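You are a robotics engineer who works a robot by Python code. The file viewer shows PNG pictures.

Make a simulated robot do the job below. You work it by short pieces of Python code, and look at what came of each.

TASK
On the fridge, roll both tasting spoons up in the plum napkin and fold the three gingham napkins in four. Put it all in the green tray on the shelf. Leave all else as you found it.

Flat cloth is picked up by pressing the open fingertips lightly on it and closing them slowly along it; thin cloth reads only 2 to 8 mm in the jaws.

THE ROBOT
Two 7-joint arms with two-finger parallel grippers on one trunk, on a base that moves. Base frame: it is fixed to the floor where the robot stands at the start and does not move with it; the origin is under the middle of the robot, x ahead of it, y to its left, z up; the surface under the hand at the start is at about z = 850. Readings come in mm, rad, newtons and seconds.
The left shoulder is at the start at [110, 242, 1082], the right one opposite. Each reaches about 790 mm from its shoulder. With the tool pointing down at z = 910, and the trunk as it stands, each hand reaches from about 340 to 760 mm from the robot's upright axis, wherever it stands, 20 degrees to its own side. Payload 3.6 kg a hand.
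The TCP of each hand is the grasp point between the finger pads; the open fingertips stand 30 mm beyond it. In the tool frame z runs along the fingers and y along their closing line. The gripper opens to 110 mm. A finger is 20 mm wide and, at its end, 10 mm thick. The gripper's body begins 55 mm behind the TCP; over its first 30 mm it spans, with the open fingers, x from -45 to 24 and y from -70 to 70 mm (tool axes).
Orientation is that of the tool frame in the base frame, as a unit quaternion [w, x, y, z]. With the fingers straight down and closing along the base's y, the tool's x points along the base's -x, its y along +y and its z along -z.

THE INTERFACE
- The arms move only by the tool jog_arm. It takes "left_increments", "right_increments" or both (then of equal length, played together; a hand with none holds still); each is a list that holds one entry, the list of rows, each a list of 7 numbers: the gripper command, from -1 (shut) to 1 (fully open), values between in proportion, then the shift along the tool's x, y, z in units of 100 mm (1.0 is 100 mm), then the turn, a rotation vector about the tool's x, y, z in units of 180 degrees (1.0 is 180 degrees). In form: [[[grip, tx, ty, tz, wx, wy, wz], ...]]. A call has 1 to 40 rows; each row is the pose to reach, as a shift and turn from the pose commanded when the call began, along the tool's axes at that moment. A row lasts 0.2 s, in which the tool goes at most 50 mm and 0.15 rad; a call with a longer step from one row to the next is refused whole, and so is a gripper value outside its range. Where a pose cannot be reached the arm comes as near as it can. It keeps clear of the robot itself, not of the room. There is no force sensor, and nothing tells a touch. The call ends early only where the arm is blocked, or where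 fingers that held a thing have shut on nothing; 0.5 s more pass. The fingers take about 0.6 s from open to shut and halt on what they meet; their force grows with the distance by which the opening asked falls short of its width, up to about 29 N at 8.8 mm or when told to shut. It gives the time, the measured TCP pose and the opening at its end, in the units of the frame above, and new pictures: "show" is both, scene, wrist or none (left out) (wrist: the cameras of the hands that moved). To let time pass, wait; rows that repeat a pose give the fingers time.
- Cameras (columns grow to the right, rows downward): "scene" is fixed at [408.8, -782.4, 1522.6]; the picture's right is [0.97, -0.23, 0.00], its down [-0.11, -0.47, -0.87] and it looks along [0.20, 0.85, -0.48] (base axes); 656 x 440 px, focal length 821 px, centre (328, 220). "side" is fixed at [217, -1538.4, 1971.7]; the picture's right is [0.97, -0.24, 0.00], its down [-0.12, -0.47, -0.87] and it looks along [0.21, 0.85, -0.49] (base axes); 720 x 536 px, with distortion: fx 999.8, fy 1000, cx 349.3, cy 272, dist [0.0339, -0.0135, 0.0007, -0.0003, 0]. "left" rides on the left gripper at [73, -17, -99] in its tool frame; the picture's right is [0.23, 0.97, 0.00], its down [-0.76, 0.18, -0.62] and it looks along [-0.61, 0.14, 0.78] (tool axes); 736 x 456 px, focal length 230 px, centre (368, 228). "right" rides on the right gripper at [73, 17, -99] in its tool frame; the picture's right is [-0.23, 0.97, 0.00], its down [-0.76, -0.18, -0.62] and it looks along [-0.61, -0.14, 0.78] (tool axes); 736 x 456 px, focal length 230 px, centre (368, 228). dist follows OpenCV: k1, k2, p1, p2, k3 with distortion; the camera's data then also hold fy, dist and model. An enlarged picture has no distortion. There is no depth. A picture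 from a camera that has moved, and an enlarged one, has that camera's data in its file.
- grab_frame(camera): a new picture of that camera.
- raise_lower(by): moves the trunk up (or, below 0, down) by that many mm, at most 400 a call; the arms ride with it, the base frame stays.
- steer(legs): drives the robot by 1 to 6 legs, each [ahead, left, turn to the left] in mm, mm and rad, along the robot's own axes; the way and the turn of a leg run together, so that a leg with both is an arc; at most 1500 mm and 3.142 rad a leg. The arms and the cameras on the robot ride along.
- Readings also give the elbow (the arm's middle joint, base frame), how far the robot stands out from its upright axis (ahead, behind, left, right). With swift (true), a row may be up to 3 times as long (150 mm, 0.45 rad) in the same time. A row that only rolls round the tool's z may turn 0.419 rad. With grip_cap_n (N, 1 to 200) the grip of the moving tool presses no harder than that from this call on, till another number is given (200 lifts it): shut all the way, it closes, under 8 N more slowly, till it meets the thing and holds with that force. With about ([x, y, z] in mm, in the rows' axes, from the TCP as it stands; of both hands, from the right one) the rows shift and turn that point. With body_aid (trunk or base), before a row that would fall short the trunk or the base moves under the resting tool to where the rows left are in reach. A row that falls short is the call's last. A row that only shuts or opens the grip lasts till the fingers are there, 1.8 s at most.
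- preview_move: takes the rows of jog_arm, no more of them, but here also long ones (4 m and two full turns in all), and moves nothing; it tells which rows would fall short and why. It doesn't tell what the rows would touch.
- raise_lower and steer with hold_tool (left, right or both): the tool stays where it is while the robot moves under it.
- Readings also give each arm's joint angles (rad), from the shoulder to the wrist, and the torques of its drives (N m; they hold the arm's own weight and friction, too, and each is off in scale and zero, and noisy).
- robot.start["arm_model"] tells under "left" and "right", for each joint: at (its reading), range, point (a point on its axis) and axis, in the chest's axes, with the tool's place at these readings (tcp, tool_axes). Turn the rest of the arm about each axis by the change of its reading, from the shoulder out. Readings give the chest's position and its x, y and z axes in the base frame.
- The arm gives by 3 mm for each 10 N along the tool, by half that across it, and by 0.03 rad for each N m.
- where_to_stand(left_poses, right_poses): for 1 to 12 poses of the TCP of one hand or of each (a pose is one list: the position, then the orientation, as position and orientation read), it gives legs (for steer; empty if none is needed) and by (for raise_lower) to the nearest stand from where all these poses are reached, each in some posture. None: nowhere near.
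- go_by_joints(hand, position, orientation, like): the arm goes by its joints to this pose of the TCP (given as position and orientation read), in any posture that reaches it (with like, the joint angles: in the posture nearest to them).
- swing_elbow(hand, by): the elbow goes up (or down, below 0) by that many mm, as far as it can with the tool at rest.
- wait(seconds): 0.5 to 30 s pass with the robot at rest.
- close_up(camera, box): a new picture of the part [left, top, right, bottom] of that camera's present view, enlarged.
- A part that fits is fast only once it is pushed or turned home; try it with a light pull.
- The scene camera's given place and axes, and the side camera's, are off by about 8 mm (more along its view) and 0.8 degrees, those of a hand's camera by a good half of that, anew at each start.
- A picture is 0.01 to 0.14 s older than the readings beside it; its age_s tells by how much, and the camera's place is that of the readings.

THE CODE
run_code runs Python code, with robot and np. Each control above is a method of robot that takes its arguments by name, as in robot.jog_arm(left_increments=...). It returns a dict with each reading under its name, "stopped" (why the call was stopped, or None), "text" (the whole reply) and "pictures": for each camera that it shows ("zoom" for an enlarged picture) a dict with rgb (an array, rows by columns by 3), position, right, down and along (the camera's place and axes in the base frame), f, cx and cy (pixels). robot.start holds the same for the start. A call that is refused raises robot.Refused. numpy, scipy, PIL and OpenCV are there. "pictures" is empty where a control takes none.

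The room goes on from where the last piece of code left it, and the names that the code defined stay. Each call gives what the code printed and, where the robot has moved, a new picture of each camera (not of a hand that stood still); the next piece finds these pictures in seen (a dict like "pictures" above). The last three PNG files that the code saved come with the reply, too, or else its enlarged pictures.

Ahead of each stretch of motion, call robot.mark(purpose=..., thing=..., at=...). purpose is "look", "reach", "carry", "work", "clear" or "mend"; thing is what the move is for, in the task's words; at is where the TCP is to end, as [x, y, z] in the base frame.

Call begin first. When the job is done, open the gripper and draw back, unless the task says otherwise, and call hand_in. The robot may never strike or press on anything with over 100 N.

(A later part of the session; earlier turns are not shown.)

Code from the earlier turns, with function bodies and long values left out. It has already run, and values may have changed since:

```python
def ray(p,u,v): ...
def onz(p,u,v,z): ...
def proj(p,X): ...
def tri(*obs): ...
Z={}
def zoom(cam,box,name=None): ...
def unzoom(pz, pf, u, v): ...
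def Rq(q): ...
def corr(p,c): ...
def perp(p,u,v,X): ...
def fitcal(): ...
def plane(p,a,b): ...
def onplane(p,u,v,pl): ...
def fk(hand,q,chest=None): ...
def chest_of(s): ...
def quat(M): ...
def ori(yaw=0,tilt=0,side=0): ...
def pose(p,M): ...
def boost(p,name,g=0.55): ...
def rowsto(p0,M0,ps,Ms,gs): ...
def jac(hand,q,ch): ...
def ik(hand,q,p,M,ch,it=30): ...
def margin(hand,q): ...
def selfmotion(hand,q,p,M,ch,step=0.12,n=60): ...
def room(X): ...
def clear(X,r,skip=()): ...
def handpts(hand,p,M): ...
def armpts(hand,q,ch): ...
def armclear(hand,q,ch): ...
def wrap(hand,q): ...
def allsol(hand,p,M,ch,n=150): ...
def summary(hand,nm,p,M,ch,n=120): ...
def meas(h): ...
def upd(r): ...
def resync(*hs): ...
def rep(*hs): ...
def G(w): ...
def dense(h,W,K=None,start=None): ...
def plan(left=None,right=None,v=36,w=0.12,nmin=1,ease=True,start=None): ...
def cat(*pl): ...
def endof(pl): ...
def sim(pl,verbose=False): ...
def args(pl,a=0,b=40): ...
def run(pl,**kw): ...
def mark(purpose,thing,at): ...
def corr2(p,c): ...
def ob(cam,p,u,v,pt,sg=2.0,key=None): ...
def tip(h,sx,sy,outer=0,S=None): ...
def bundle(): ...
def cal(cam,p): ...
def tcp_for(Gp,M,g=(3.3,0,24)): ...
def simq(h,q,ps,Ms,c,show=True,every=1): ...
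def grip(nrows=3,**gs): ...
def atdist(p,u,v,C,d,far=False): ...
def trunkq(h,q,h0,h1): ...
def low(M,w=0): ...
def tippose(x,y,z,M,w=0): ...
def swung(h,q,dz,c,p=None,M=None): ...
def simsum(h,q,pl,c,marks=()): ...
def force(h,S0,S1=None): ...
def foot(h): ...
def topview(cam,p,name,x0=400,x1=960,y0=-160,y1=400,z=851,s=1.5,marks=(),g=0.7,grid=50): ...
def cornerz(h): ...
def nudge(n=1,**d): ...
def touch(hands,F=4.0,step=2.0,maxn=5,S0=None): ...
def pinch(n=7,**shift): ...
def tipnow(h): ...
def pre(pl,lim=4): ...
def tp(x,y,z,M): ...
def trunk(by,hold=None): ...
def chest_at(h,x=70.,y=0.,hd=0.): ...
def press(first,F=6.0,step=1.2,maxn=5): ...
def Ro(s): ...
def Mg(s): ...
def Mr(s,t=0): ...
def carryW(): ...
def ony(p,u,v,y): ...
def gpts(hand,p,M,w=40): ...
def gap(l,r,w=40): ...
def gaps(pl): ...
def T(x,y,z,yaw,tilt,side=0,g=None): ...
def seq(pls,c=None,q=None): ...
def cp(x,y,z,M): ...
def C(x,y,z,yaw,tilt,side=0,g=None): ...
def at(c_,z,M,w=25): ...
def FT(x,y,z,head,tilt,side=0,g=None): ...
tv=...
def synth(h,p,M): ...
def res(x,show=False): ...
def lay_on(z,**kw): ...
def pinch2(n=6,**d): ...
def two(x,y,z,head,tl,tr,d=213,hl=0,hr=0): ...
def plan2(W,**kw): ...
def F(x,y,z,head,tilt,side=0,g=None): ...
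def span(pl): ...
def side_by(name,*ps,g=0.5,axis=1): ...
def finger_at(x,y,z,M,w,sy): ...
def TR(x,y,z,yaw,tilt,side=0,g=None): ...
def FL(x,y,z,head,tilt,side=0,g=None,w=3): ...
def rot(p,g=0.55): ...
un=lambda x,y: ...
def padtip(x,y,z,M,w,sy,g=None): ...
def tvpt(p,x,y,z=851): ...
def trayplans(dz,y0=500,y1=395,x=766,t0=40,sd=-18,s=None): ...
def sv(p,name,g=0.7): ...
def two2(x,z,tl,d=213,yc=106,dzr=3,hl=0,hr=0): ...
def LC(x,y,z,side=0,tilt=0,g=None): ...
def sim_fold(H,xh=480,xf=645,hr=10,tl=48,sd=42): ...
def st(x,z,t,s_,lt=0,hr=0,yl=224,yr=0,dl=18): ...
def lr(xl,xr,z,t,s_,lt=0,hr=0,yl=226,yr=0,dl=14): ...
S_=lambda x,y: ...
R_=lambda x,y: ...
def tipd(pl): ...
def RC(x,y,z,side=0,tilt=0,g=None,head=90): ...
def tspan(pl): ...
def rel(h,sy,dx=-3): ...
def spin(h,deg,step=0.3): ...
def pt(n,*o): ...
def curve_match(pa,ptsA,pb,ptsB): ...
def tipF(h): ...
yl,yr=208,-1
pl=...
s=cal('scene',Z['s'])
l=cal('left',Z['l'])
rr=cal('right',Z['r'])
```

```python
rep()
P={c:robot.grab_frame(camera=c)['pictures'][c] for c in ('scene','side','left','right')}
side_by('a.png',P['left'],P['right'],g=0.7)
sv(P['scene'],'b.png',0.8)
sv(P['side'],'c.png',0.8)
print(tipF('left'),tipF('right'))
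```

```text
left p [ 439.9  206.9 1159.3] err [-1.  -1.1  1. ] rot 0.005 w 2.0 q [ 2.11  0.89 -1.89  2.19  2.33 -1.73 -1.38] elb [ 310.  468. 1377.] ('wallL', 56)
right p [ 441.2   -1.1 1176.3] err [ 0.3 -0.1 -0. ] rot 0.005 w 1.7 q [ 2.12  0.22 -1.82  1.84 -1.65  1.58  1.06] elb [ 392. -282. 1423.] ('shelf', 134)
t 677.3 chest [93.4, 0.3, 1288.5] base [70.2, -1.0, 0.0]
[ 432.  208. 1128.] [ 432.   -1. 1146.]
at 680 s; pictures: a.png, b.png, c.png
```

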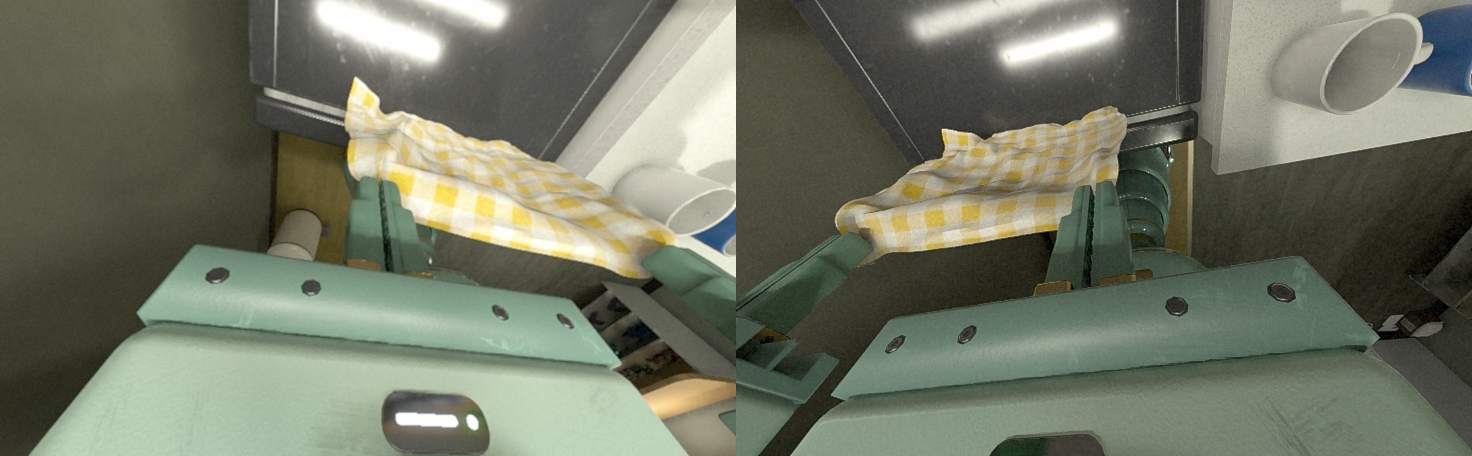

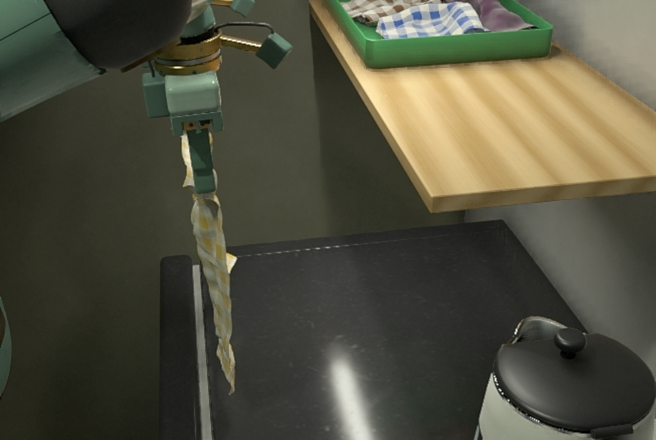

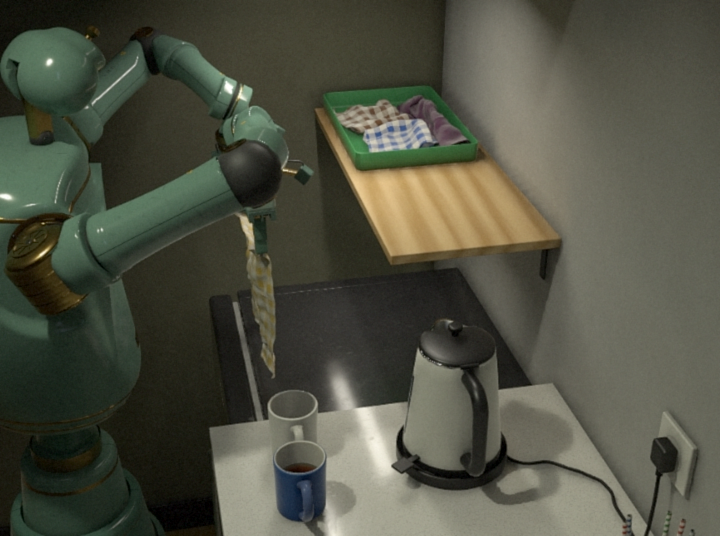

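```python
yl,yr=208,-1
A=[(470,1126,12),(540,1120,27),(590,1115,38),(614,1110,42)]
plA=plan(left=[F(x,yl,z,0,t) for x,z,t in A],right=[F(x,yr,z+18,0,t) for x,z,t in A],v=24,w=0.09)
B=[(607,1088,42),(584,1062,40),(550,1026,37),(516,988,34),(494,952,32)]
plB=plan(left=[F(x,yl,z,0,t) for x,z,t in B],right=[F(x,yr,z+18,0,t) for x,z,t in B],v=20,w=0.09,start=endof(plA))
print(span(plA),span(plB))
seq([plA,plB]); print(pre(cat(plA,plB),lim=20))
```

```text
[210, 210, 210, 210, 210, 210, 210, 210, 210, 210] [210, 210, 210, 210, 210, 210, 210, 210, 210, 210, 210, 210]
part 0 gap 69.1
   left 10 bad 0 margin (np.float64(0.32), 4, 1) {} end q [ 1.83  0.85 -1.83  2.04  1.31 -1.4  -1.37] elb [ 336.  459. 1323.]
   right 10 bad 0 margin (np.float64(0.49), 3, 9) {} end q [ 2.11  0.12 -2.07  1.73 -2.32  1.3   1.4 ] elb [ 398. -254. 1416.]
part 1 gap 69.2
   left 12 bad 0 margin (np.float64(0.25), 4, 9) {} end q [ 1.53  0.9  -2.    2.26  0.99 -1.44 -1.08] elb [ 325.  470. 1252.]
   right 12 bad 0 margin (np.float64(0.3), 5, 11) {} end q [ 1.86  0.03 -2.2   1.95 -2.56  1.37  1.77] elb [ 422. -228. 1337.]
sim left 22 margin (0.25, 4, 19) {} end q [ 1.53  0.9  -2.    2.26  0.99 -1.44 -1.08] elb [ 325.  470. 1252.]
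sim right 22 margin (0.3, 5, 21) {} end q [ 1.86  0.03 -2.2   1.95 -2.56  1.37  1.77] elb [ 422. -228. 1337.]
True
at 680 s; pictures: scene, side
```

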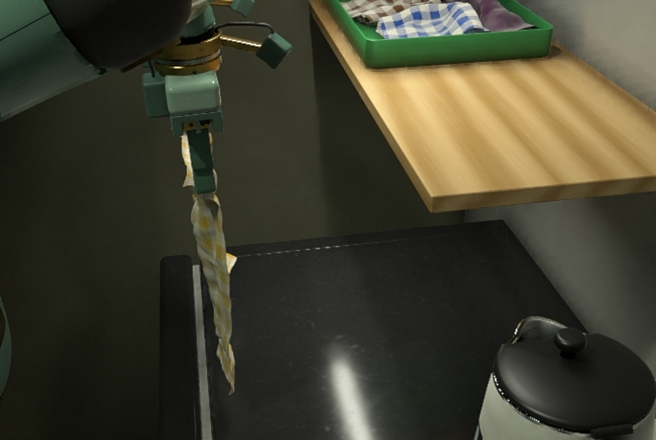

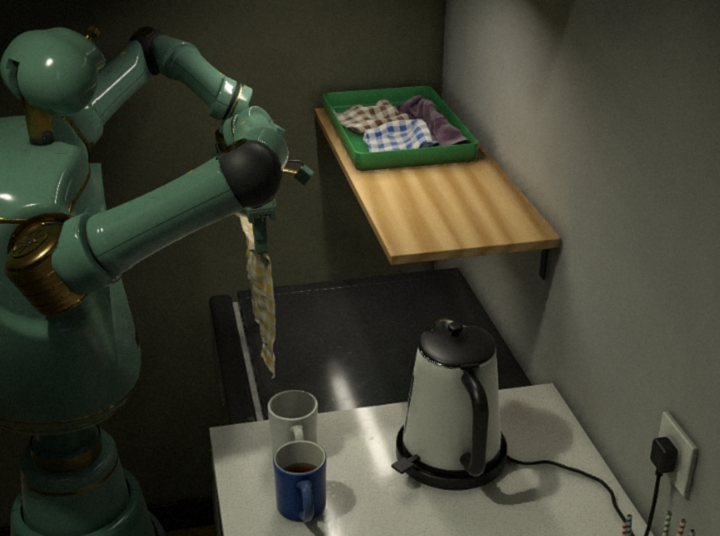

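```python
mark('work','fold the yellow gingham napkin',list(F(614,yl,1110,0,42)[0]))
r=run(plA)
P={c:robot.grab_frame(camera=c)['pictures'][c] for c in ('left','right')}
side_by('a.png',P['left'],P['right'],g=0.7)
p=zoom('scene',(200,150,500,440),'s'); sv(p,'b.png',0.7)
```

```text
left p [ 600.5  206.9 1139.8] err [-0.9 -1.1  0.8] rot 0.003 w 2.0 q [ 1.86  0.85 -1.84  2.05  1.32 -1.41 -1.36] elb [ 336.  458. 1325.] ('wallL', 64)
right p [ 602.2   -1.  1156.5] err [ 0.8  0.  -0.5] rot 0.003 w 1.7 q [ 2.11  0.13 -2.06  1.73 -2.33  1.32  1.39] elb [ 399. -256. 1413.] ('shelf', 65)
t 682.1 chest [94.0, -0.0, 1286.3] base [70.3, -1.0, 0.0]
at 683 s; pictures: scene, right, left, side, a.png, b.png
```

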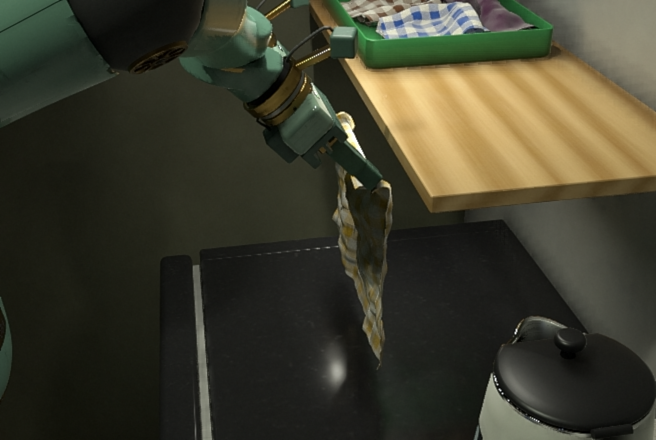

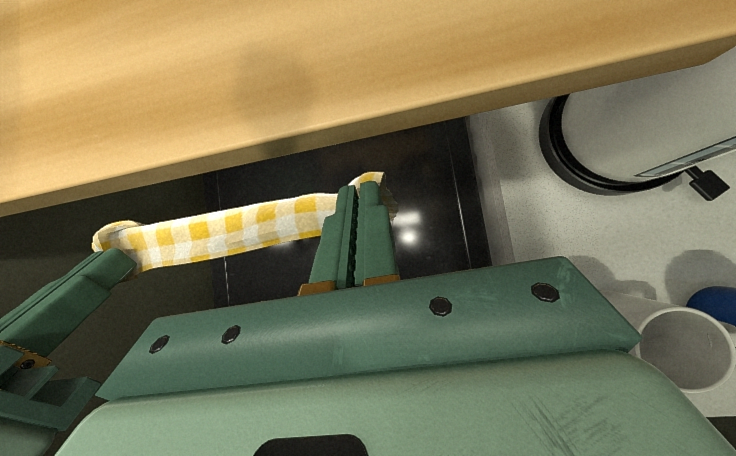

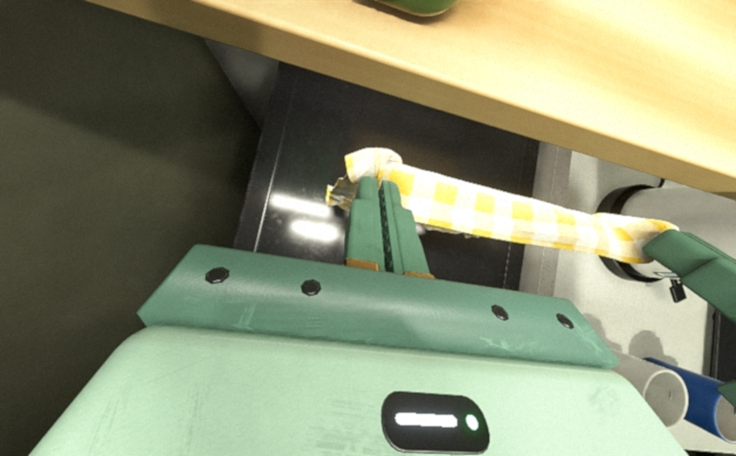

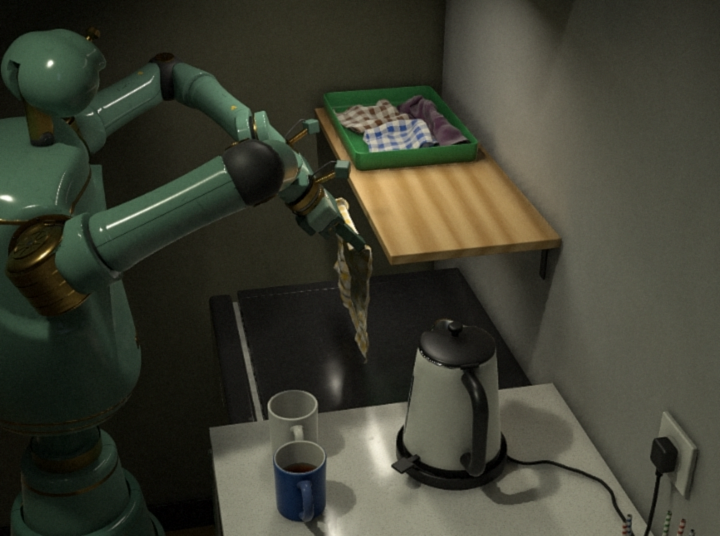

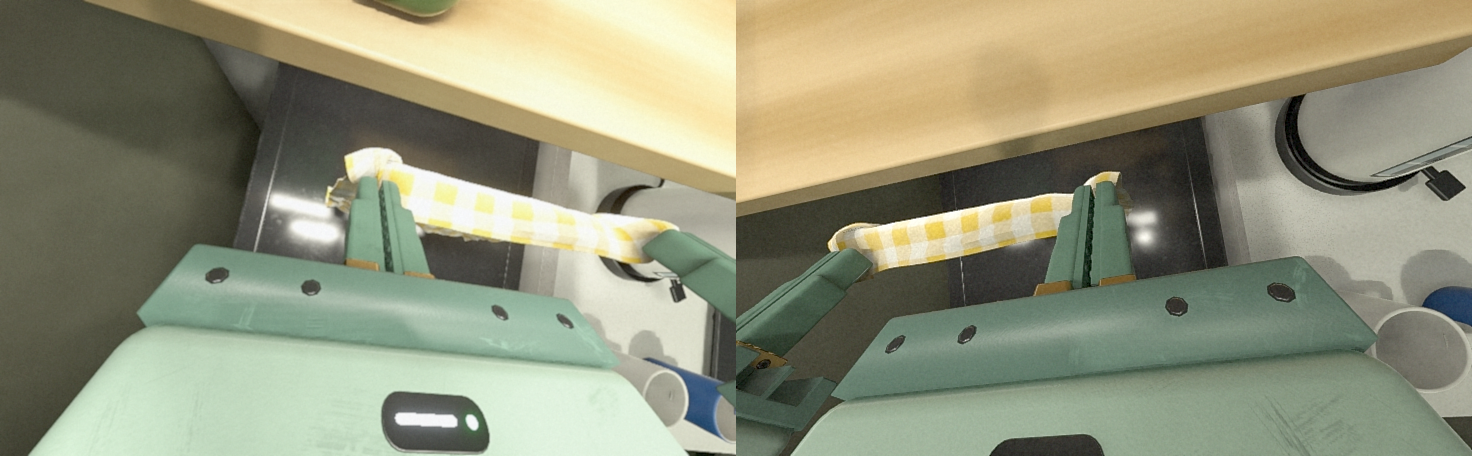

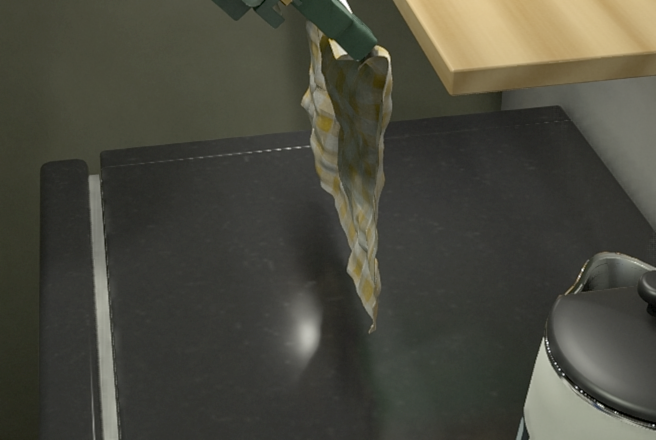

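```python
p1=zoom('scene',(320,270,420,380),'s1'); p2=zoom('side',(325,290,400,372),'s2')
side_by('a.png',p1,p2,g=0.6)
```

```text
at 683 s; pictures: a.png
```

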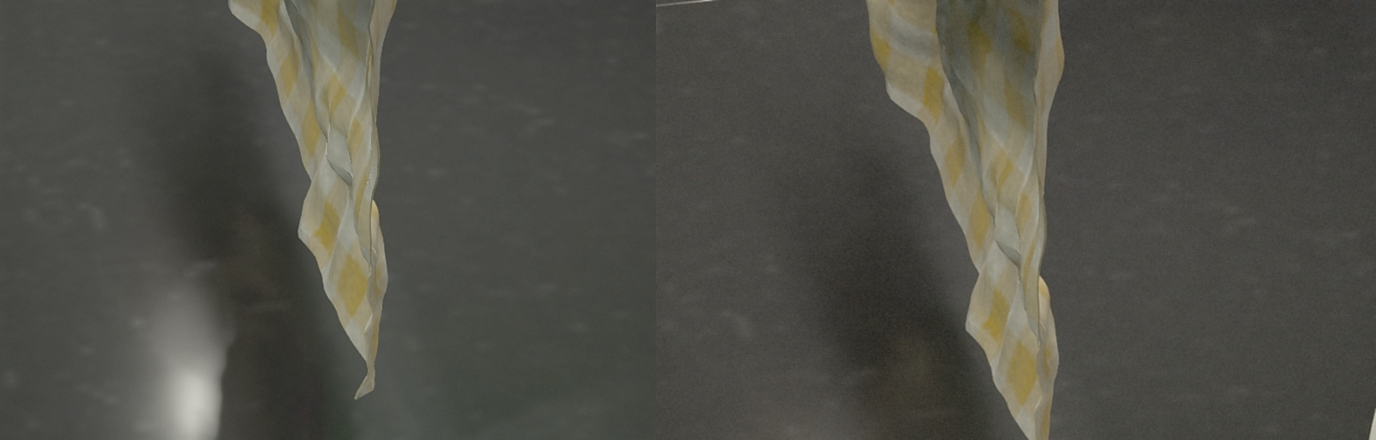

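```python
o,d=ray(cal('scene',Z['s1']),357,398)
for y in(-35,-24,-10): print((o+d*(y-o[1])/d[1]).round())
o,d=ray(cal('scene',Z['s1']),375,375)
for y in(-35,-24,-10): print((o+d*(y-o[1])/d[1]).round())
print(plB['left'][0].round(), plB['right'][0][:,2].round())
```

```text
[621. -35. 903.]
[624. -24. 893.]
[628. -10. 881.]
[626. -35. 910.]
[629. -24. 901.]
[633. -10. 889.]
[[ 599.  208. 1129.]
 [ 592.  208. 1113.]
 [ 579.  208. 1099.]
 [ 567.  208. 1085.]
 [ 554.  208. 1072.]
 [ 542.  208. 1058.]
 [ 529.  208. 1044.]
 [ 517.  208. 1031.]
 [ 506.  208. 1016.]
 [ 496.  208. 1001.]
 [ 489.  208.  989.]
 [ 487.  208.  983.]] [1147. 1131. 1117. 1103. 1090. 1076. 1062. 1049. 1034. 1019. 1007. 1001.]
at 683 s; pictures: none, as the robot has not moved
```

```python
B=[(616,1091,43),(597,1071,42),(566,1046,39),(534,1014,36),(508,982,34),(492,950,32)]
plB=plan(left=[F(x,yl,z,0,t) for x,z,t in B],right=[F(x,yr,z+18,0,t) for x,z,t in B],v=24,w=0.09)
if pre(plB,lim=20):
    mark('work','fold the yellow gingham napkin',list(F(492,yl,950,0,32)[0]))
    r=run(plB)
    P={c:robot.grab_frame(camera=c)['pictures'][c] for c in ('left','right')}
    tv(450,700,-80,300,s=2.0,name='a.png')
    p=zoom('scene',(200,180,470,440),'s'); sv(p,'b.png',0.6)
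```

```text
sim left 10 margin (0.23, 4, 7) {} end q [ 1.54  0.9  -2.01  2.27  0.99 -1.44 -1.07] elb [ 326.  470. 1251.]
sim right 10 margin (0.29, 5, 9) {} end q [ 1.85  0.04 -2.19  1.96 -2.57  1.39  1.77] elb [ 423. -229. 1333.]
left p [483.4 208.  981.5] err [-1.2  0.   0.8] rot 0.003 w 2.0 q [ 1.55  0.9  -2.02  2.27  0.99 -1.44 -1.06] elb [ 326.  469. 1253.] ('wallL', 54)
right p [484.2  -0.8 998. ] err [-0.4  0.2 -0.7] rot 0.006 w 1.7 q [ 1.85  0.04 -2.19  1.96 -2.58  1.4   1.77] elb [ 423. -230. 1332.] ('shelf', 125)
t 685.9 chest [93.6, 0.3, 1287.3] base [70.2, -1.0, 0.0]
at 686 s; pictures: scene, right, left, side, a.png, b.png
```

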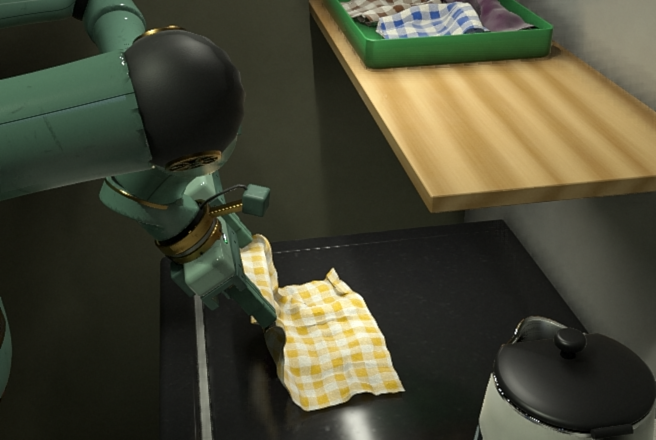

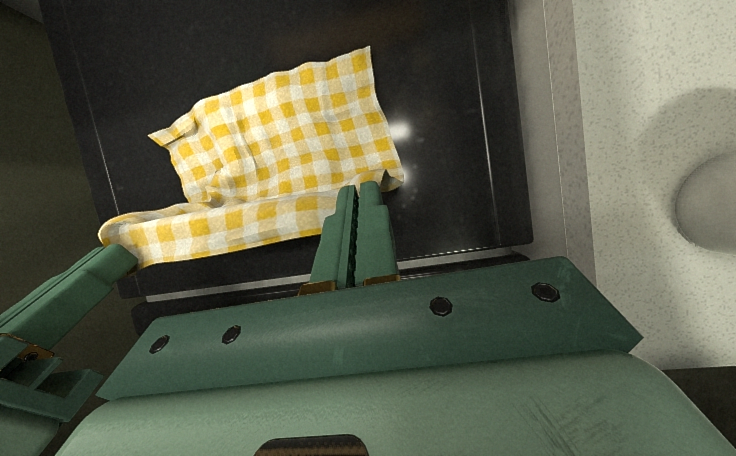

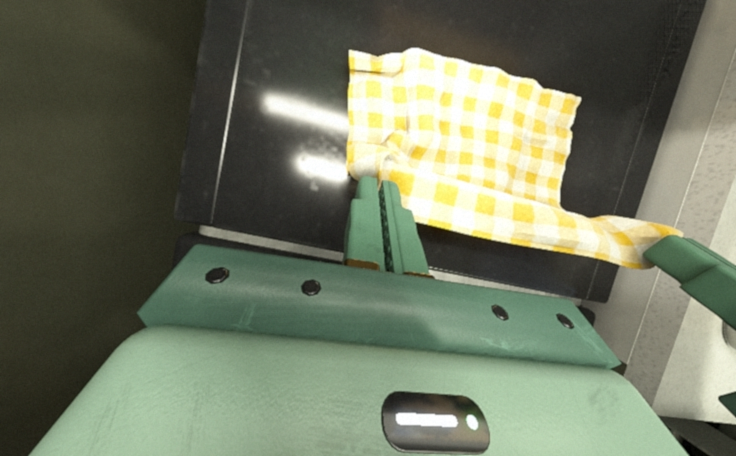

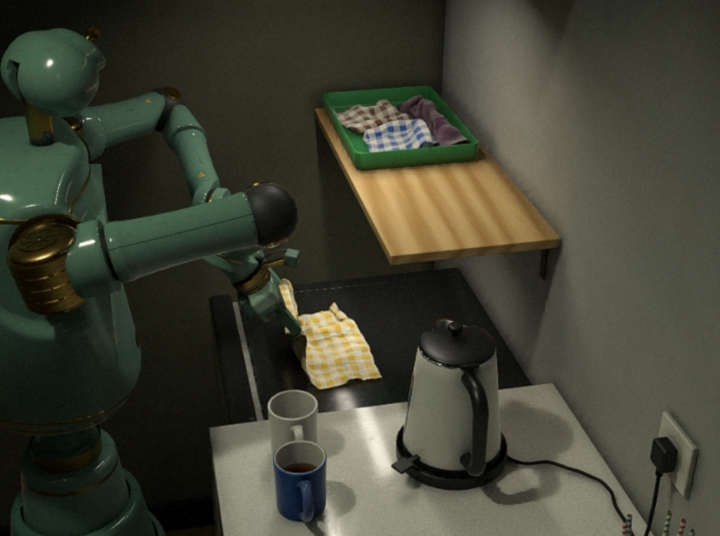

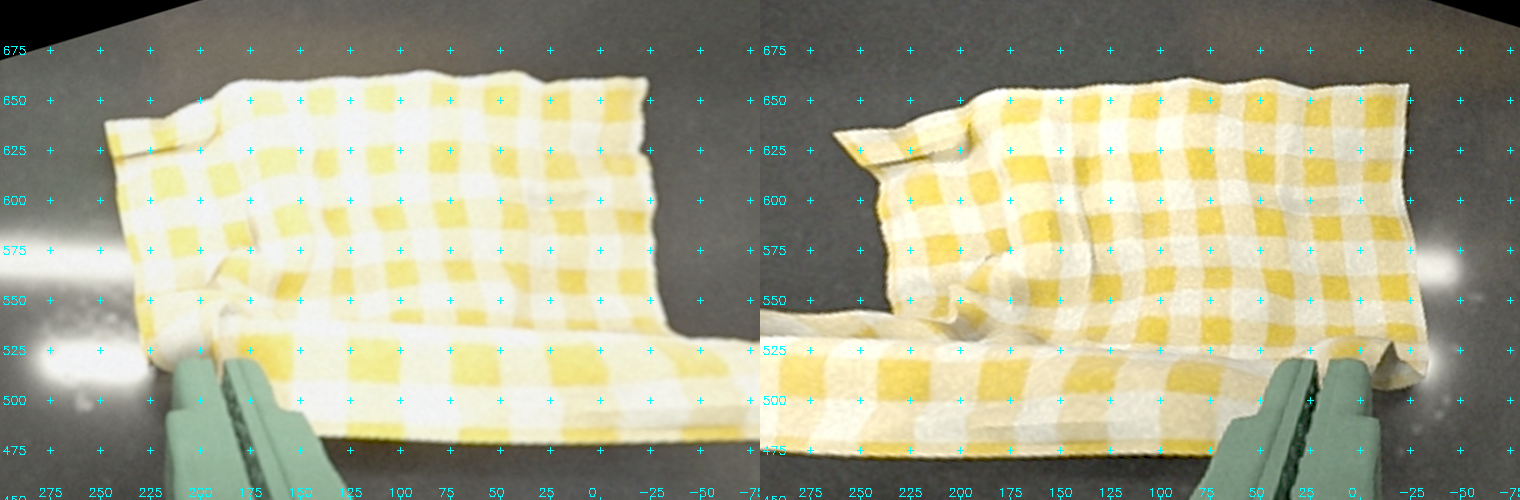

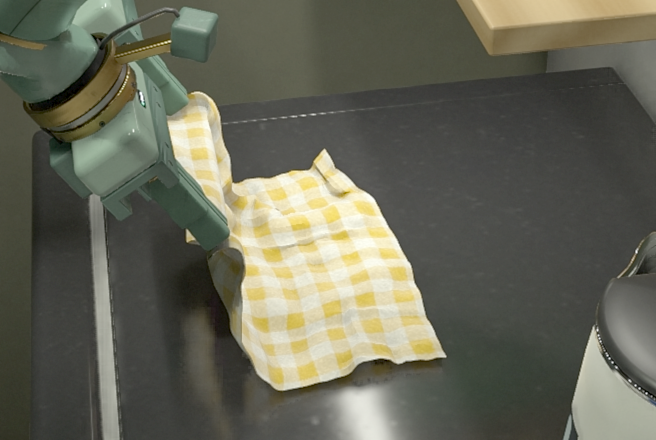

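```python
a=zoom('left',(320,120,480,240),'l1'); b=zoom('right',(70,160,230,280),'r1')
side_by('a.png',a,b,g=1.3)
a=zoom('left',(530,170,710,290),'l2'); b=zoom('right',(290,130,450,250),'r2')
side_by('b.png',a,b,g=1.2)
a=zoom('scene',(220,220,370,360),'s1'); b=zoom('side',(260,265,380,385),'s2')
side_by('c.png',a,b,g=0.8)
```

```text
at 686 s; pictures: a.png, b.png, c.png
```

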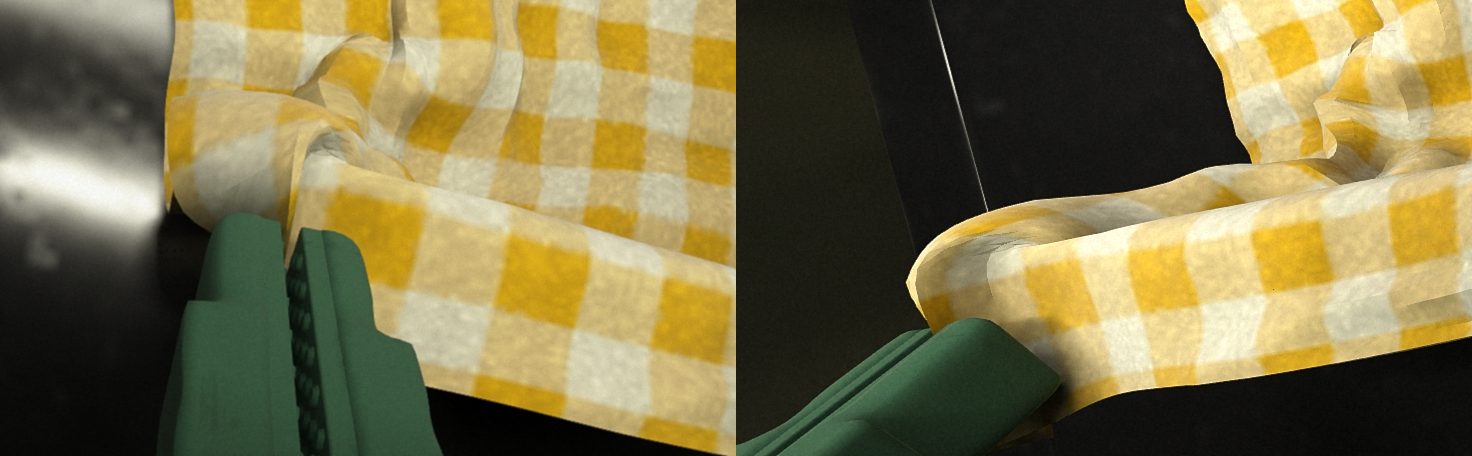

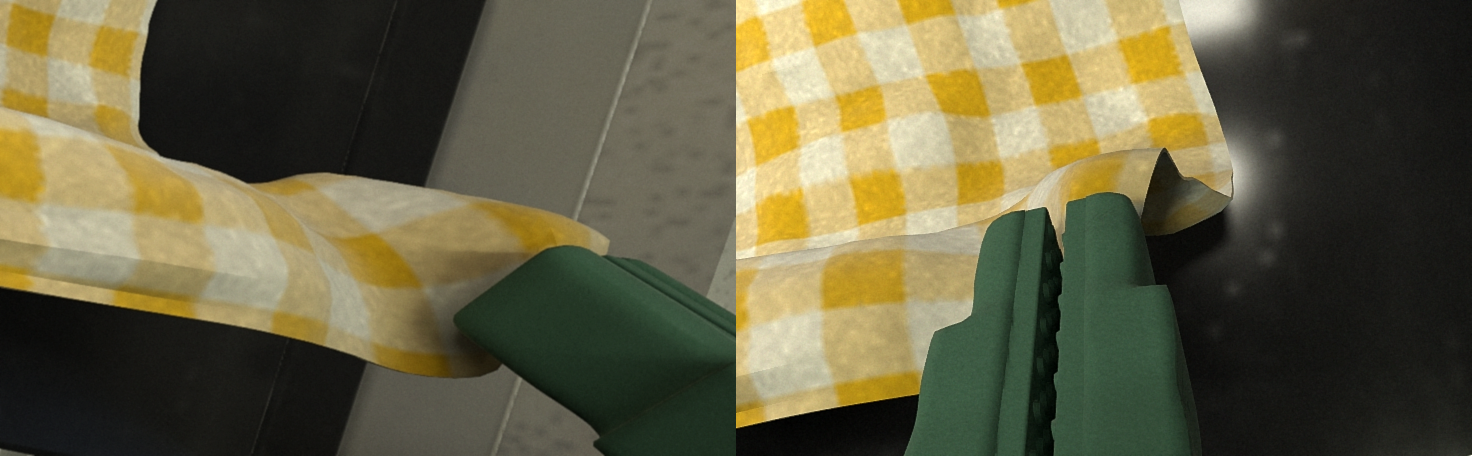

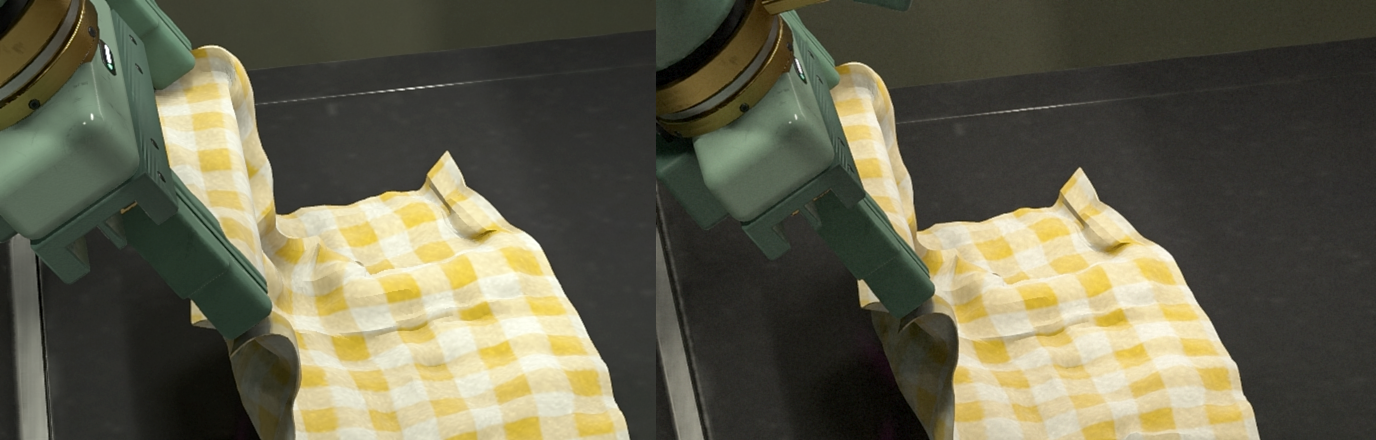

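```python
CL=[(520,950,27),(556,930,23),(587,901,21),(604,880,20)]
CR=[(522,967,27),(564,942,23),(600,908,21),(620,882,20)]
plC=plan(left=[F(x,yl,z,0,t) for x,z,t in CL],right=[F(x,-2,z,0,t) for x,z,t in CR],v=18,w=0.09)
print(span(plC))
if pre(plC,lim=20):
    mark('work','fold the yellow gingham napkin',list(F(604,yl,880,0,20)[0]))
    r=run(plC)
    tv(450,700,-80,300,s=2.0,name='a.png',g=1.0)
    p=zoom('scene',(230,220,450,420),'s'); q=zoom('side',(260,260,420,405),'s2'); side_by('b.png',p,q,g=0.7)
```

```text
[210, 211, 211, 211, 211, 210, 210, 211, 211, 211, 211]
sim left 11 margin (0.3, 4, 0) {} end q [ 1.48  0.62 -1.98  1.55  1.35 -1.06 -1.66] elb [ 377.  402. 1231.]
sim right 11 margin (0.34, 5, 0) {} end q [ 1.54 -0.01 -2.14  1.13 -2.1   1.06  1.07] elb [ 421. -213. 1239.]
left p [602.3 207.4 912.2] err [-0.8 -0.6  0.6] rot 0.004 w 2.0 q [ 1.48  0.63 -1.96  1.57  1.34 -1.08 -1.65] elb [ 375.  404. 1230.] ('shelf', 81)
right p [618.9  -2.1 913.4] err [-0.2 -0.1 -0.2] rot 0.007 w 1.7 q [ 1.55 -0.01 -2.13  1.13 -2.09  1.06  1.08] elb [ 422. -214. 1239.] ('shelf', 59)
t 688.5 chest [94.1, 0.1, 1286.5] base [70.3, -1.0, 0.0]
at 689 s; pictures: scene, right, left, side, a.png, b.png
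```

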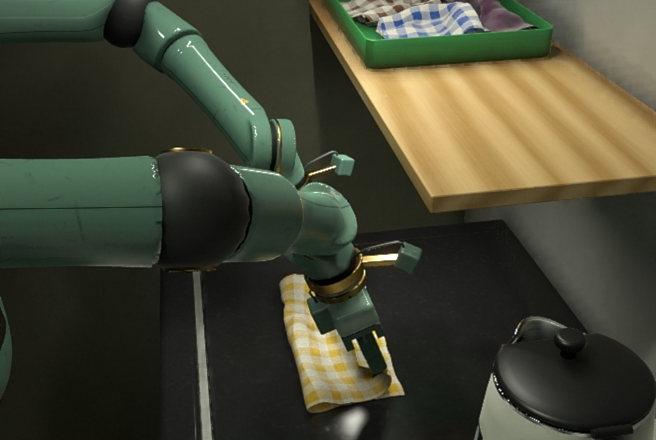

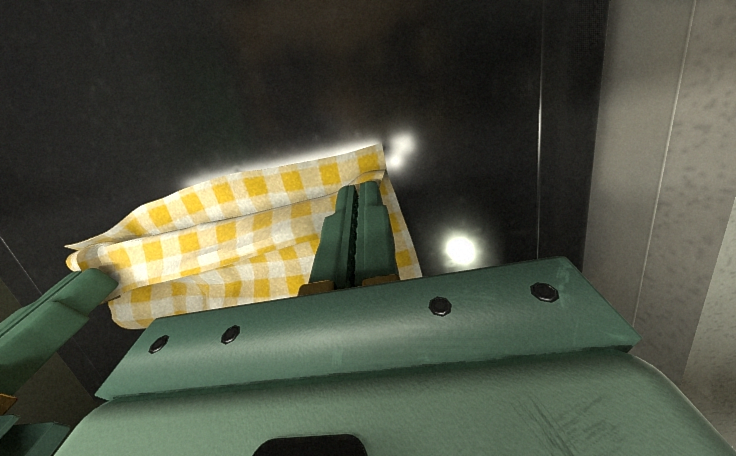

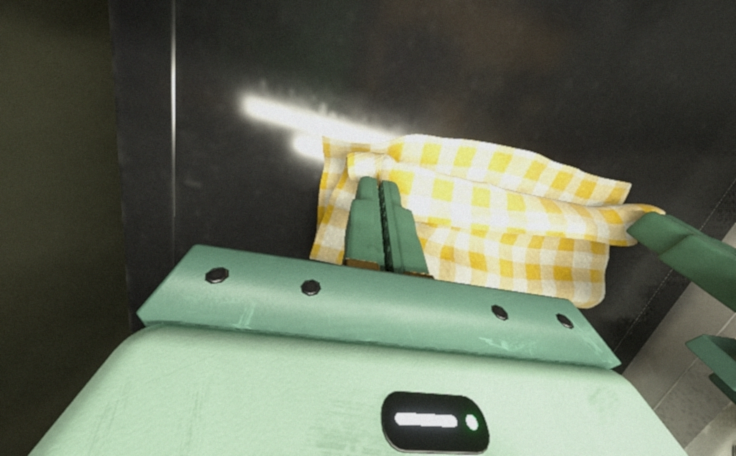

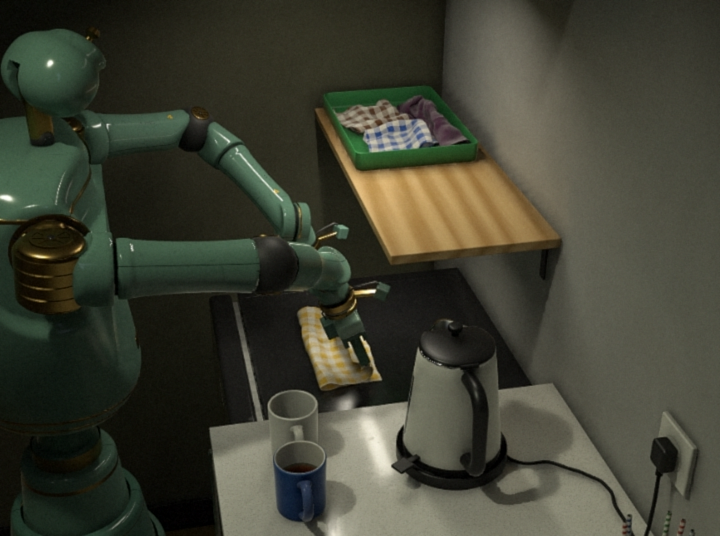

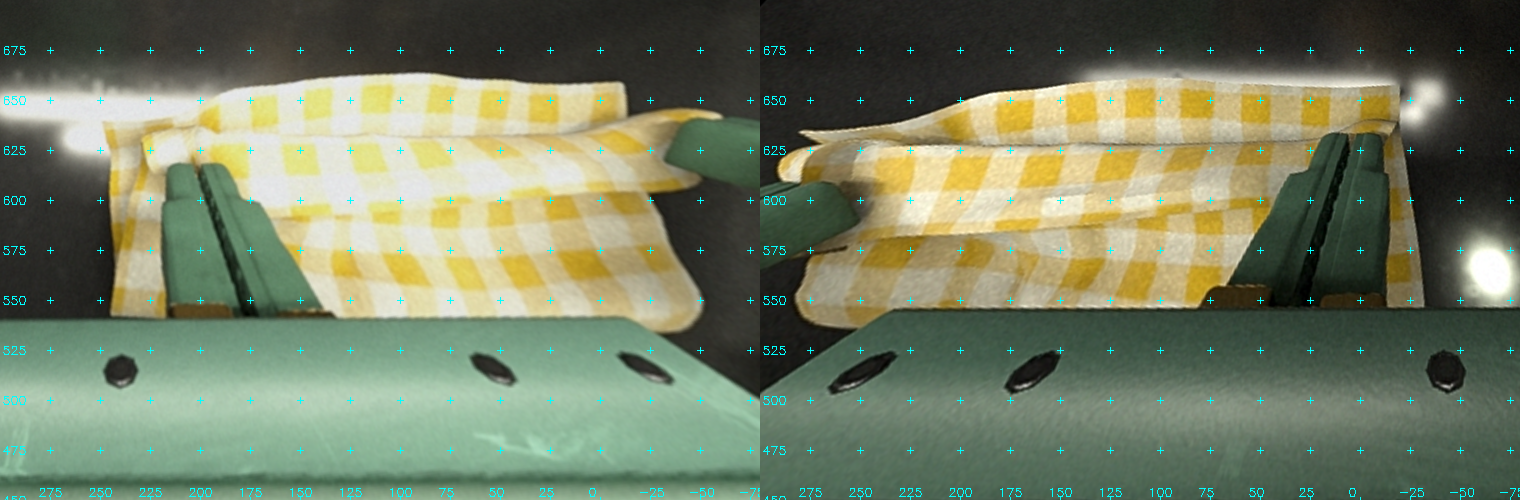

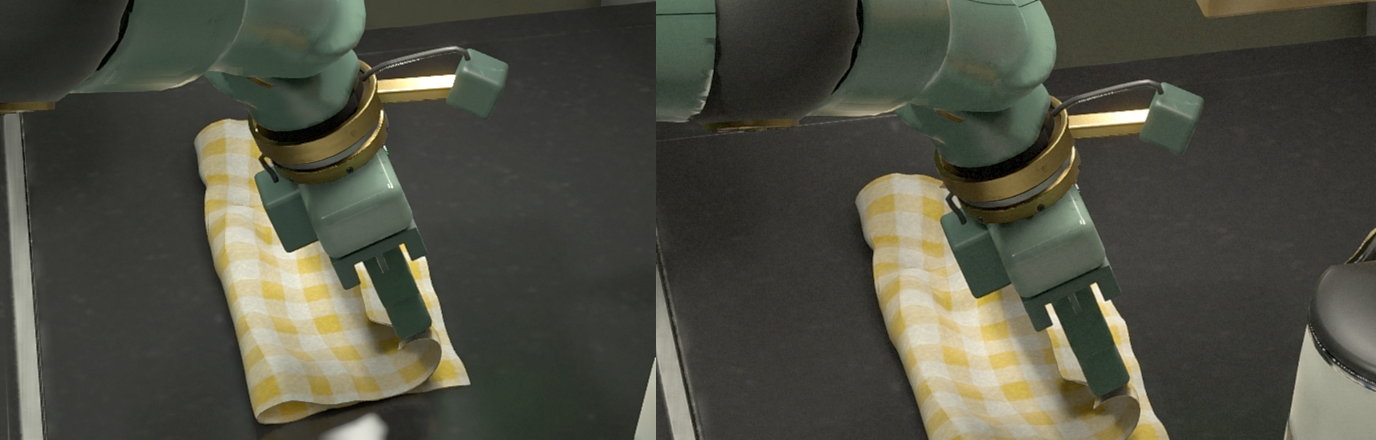

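```python
s=cal('scene',Z['s'])
for n,u,v,z in[('foldR',254,410,857),('foldRlow',268,423,850),('Lcorner',469,384,851),('foldL',195,145,866),('foldmid',215,250,858),('apexR',441,355,868)]:
    print(n,onz(s,u,v,z).round())
a=zoom('left',(300,115,470,250),'l1'); b=zoom('right',(50,215,200,340),'r1')
side_by('a.png',a,b,g=1.2)
a=zoom('left',(520,165,700,320),'l2'); b=zoom('right',(280,130,450,260),'r2')
side_by('b.png',a,b,g=1.1)
a=zoom('scene',(295,340,415,420),'s1'); sv(a,'c.png',0.7)
```

```text
foldR [536. -27. 857.]
foldRlow [543. -32. 850.]
Lcorner [657. -28. 851.]
foldL [546. 224. 866.]
foldmid [540. 118. 858.]
apexR [643. -20. 868.]
at 689 s; pictures: a.png, b.png, c.png
```

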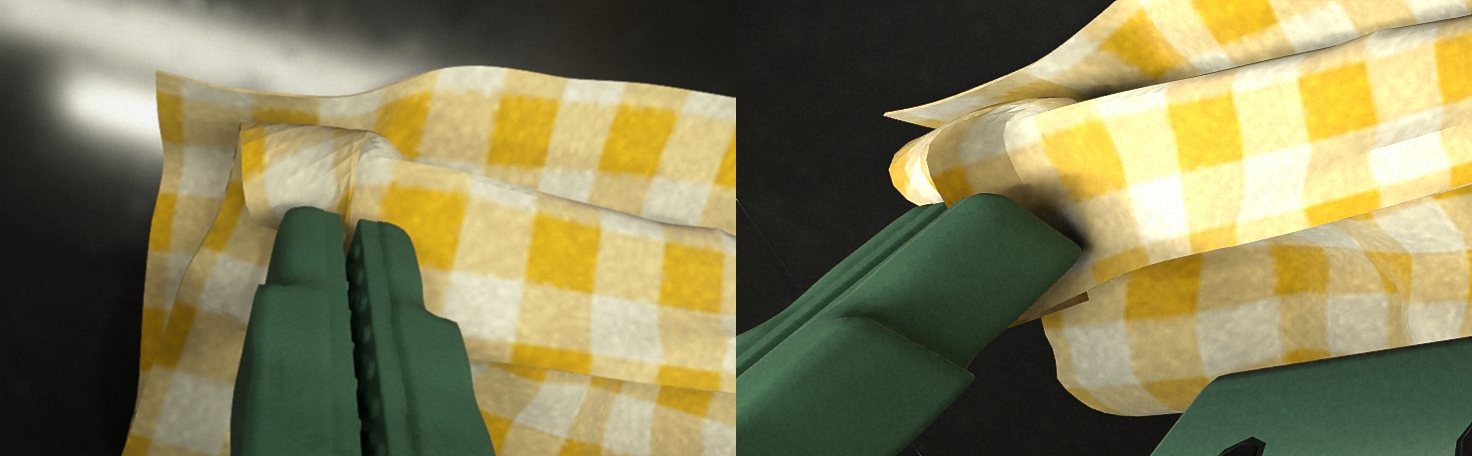

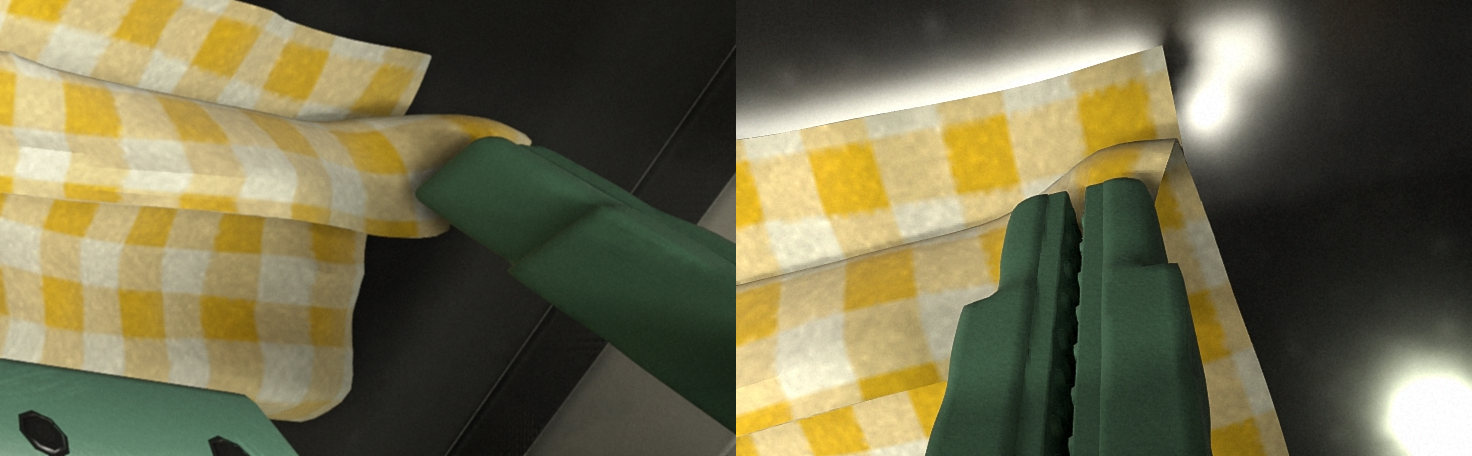

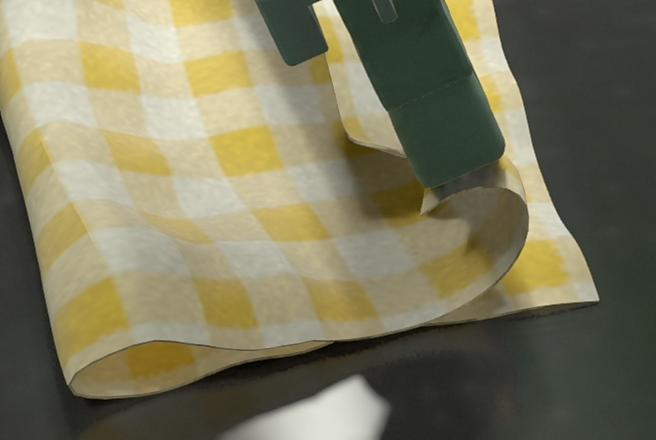

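```python
DL=[(575,903,20),(535,927,21),(497,936,22),(474,930,23)]
DR=[(588,908,20),(545,939,21),(500,953,22),(474,947,23)]
EL=[(500,927,22),(532,911,21),(556,891,20),(571,878,20)]
ER=[(502,943,22),(540,920,21),(570,897,20),(587,880,20)]
plD=plan(left=[F(x,yl+1,z,0,t) for x,z,t in DL],right=[F(x,-2,z,0,t) for x,z,t in DR],v=24,w=0.09)
plE=plan(left=[F(x,yl+2,z,0,t) for x,z,t in EL],right=[F(x,-1,z,0,t) for x,z,t in ER],v=17,w=0.09,start=endof(plD))
pl=cat(plD,plE); print(span(pl))
if pre(pl,lim=20):
    mark('mend','fold the yellow gingham napkin',list(F(571,yl,878,0,20)[0]))
    r=run(pl)
    tv(450,700,-80,300,s=2.0,name='a.png',g=1.0)
    p=zoom('scene',(230,220,450,420),'s'); q=zoom('scene',(280,345,410,430),'s1'); side_by('b.png',p,q,g=0.7)
```

```text
[211, 211, 211, 212, 212, 212, 212, 212, 212, 212, 212, 212, 211, 211, 211, 211, 212, 212, 212]
sim left 19 margin (0.3, 4, 8) {} end q [ 1.48  0.69 -1.99  1.7   1.27 -1.11 -1.54] elb [ 366.  419. 1231.]
sim right 19 margin (0.39, 3, 14) {} end q [ 1.58  0.02 -2.17  1.31 -2.18  1.07  1.24] elb [ 424. -222. 1249.]
left p [569.4 209.3 910.6] err [-0.7 -0.7  1. ] rot 0.003 w 2.0 q [ 1.47  0.69 -1.98  1.7   1.26 -1.11 -1.54] elb [ 365.  420. 1231.] ('wallL', 101)
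right p [585.9  -0.8 911.4] err [-0.2  0.2 -0.2] rot 0.001 w 1.7 q [ 1.58  0.01 -2.17  1.3  -2.18  1.07  1.24] elb [ 424. -222. 1250.] ('shelf', 88)
t 692.8 chest [93.5, 0.3, 1287.6] base [70.3, -1.0, 0.0]
at 693 s; pictures: scene, right, left, side, a.png, b.png
```

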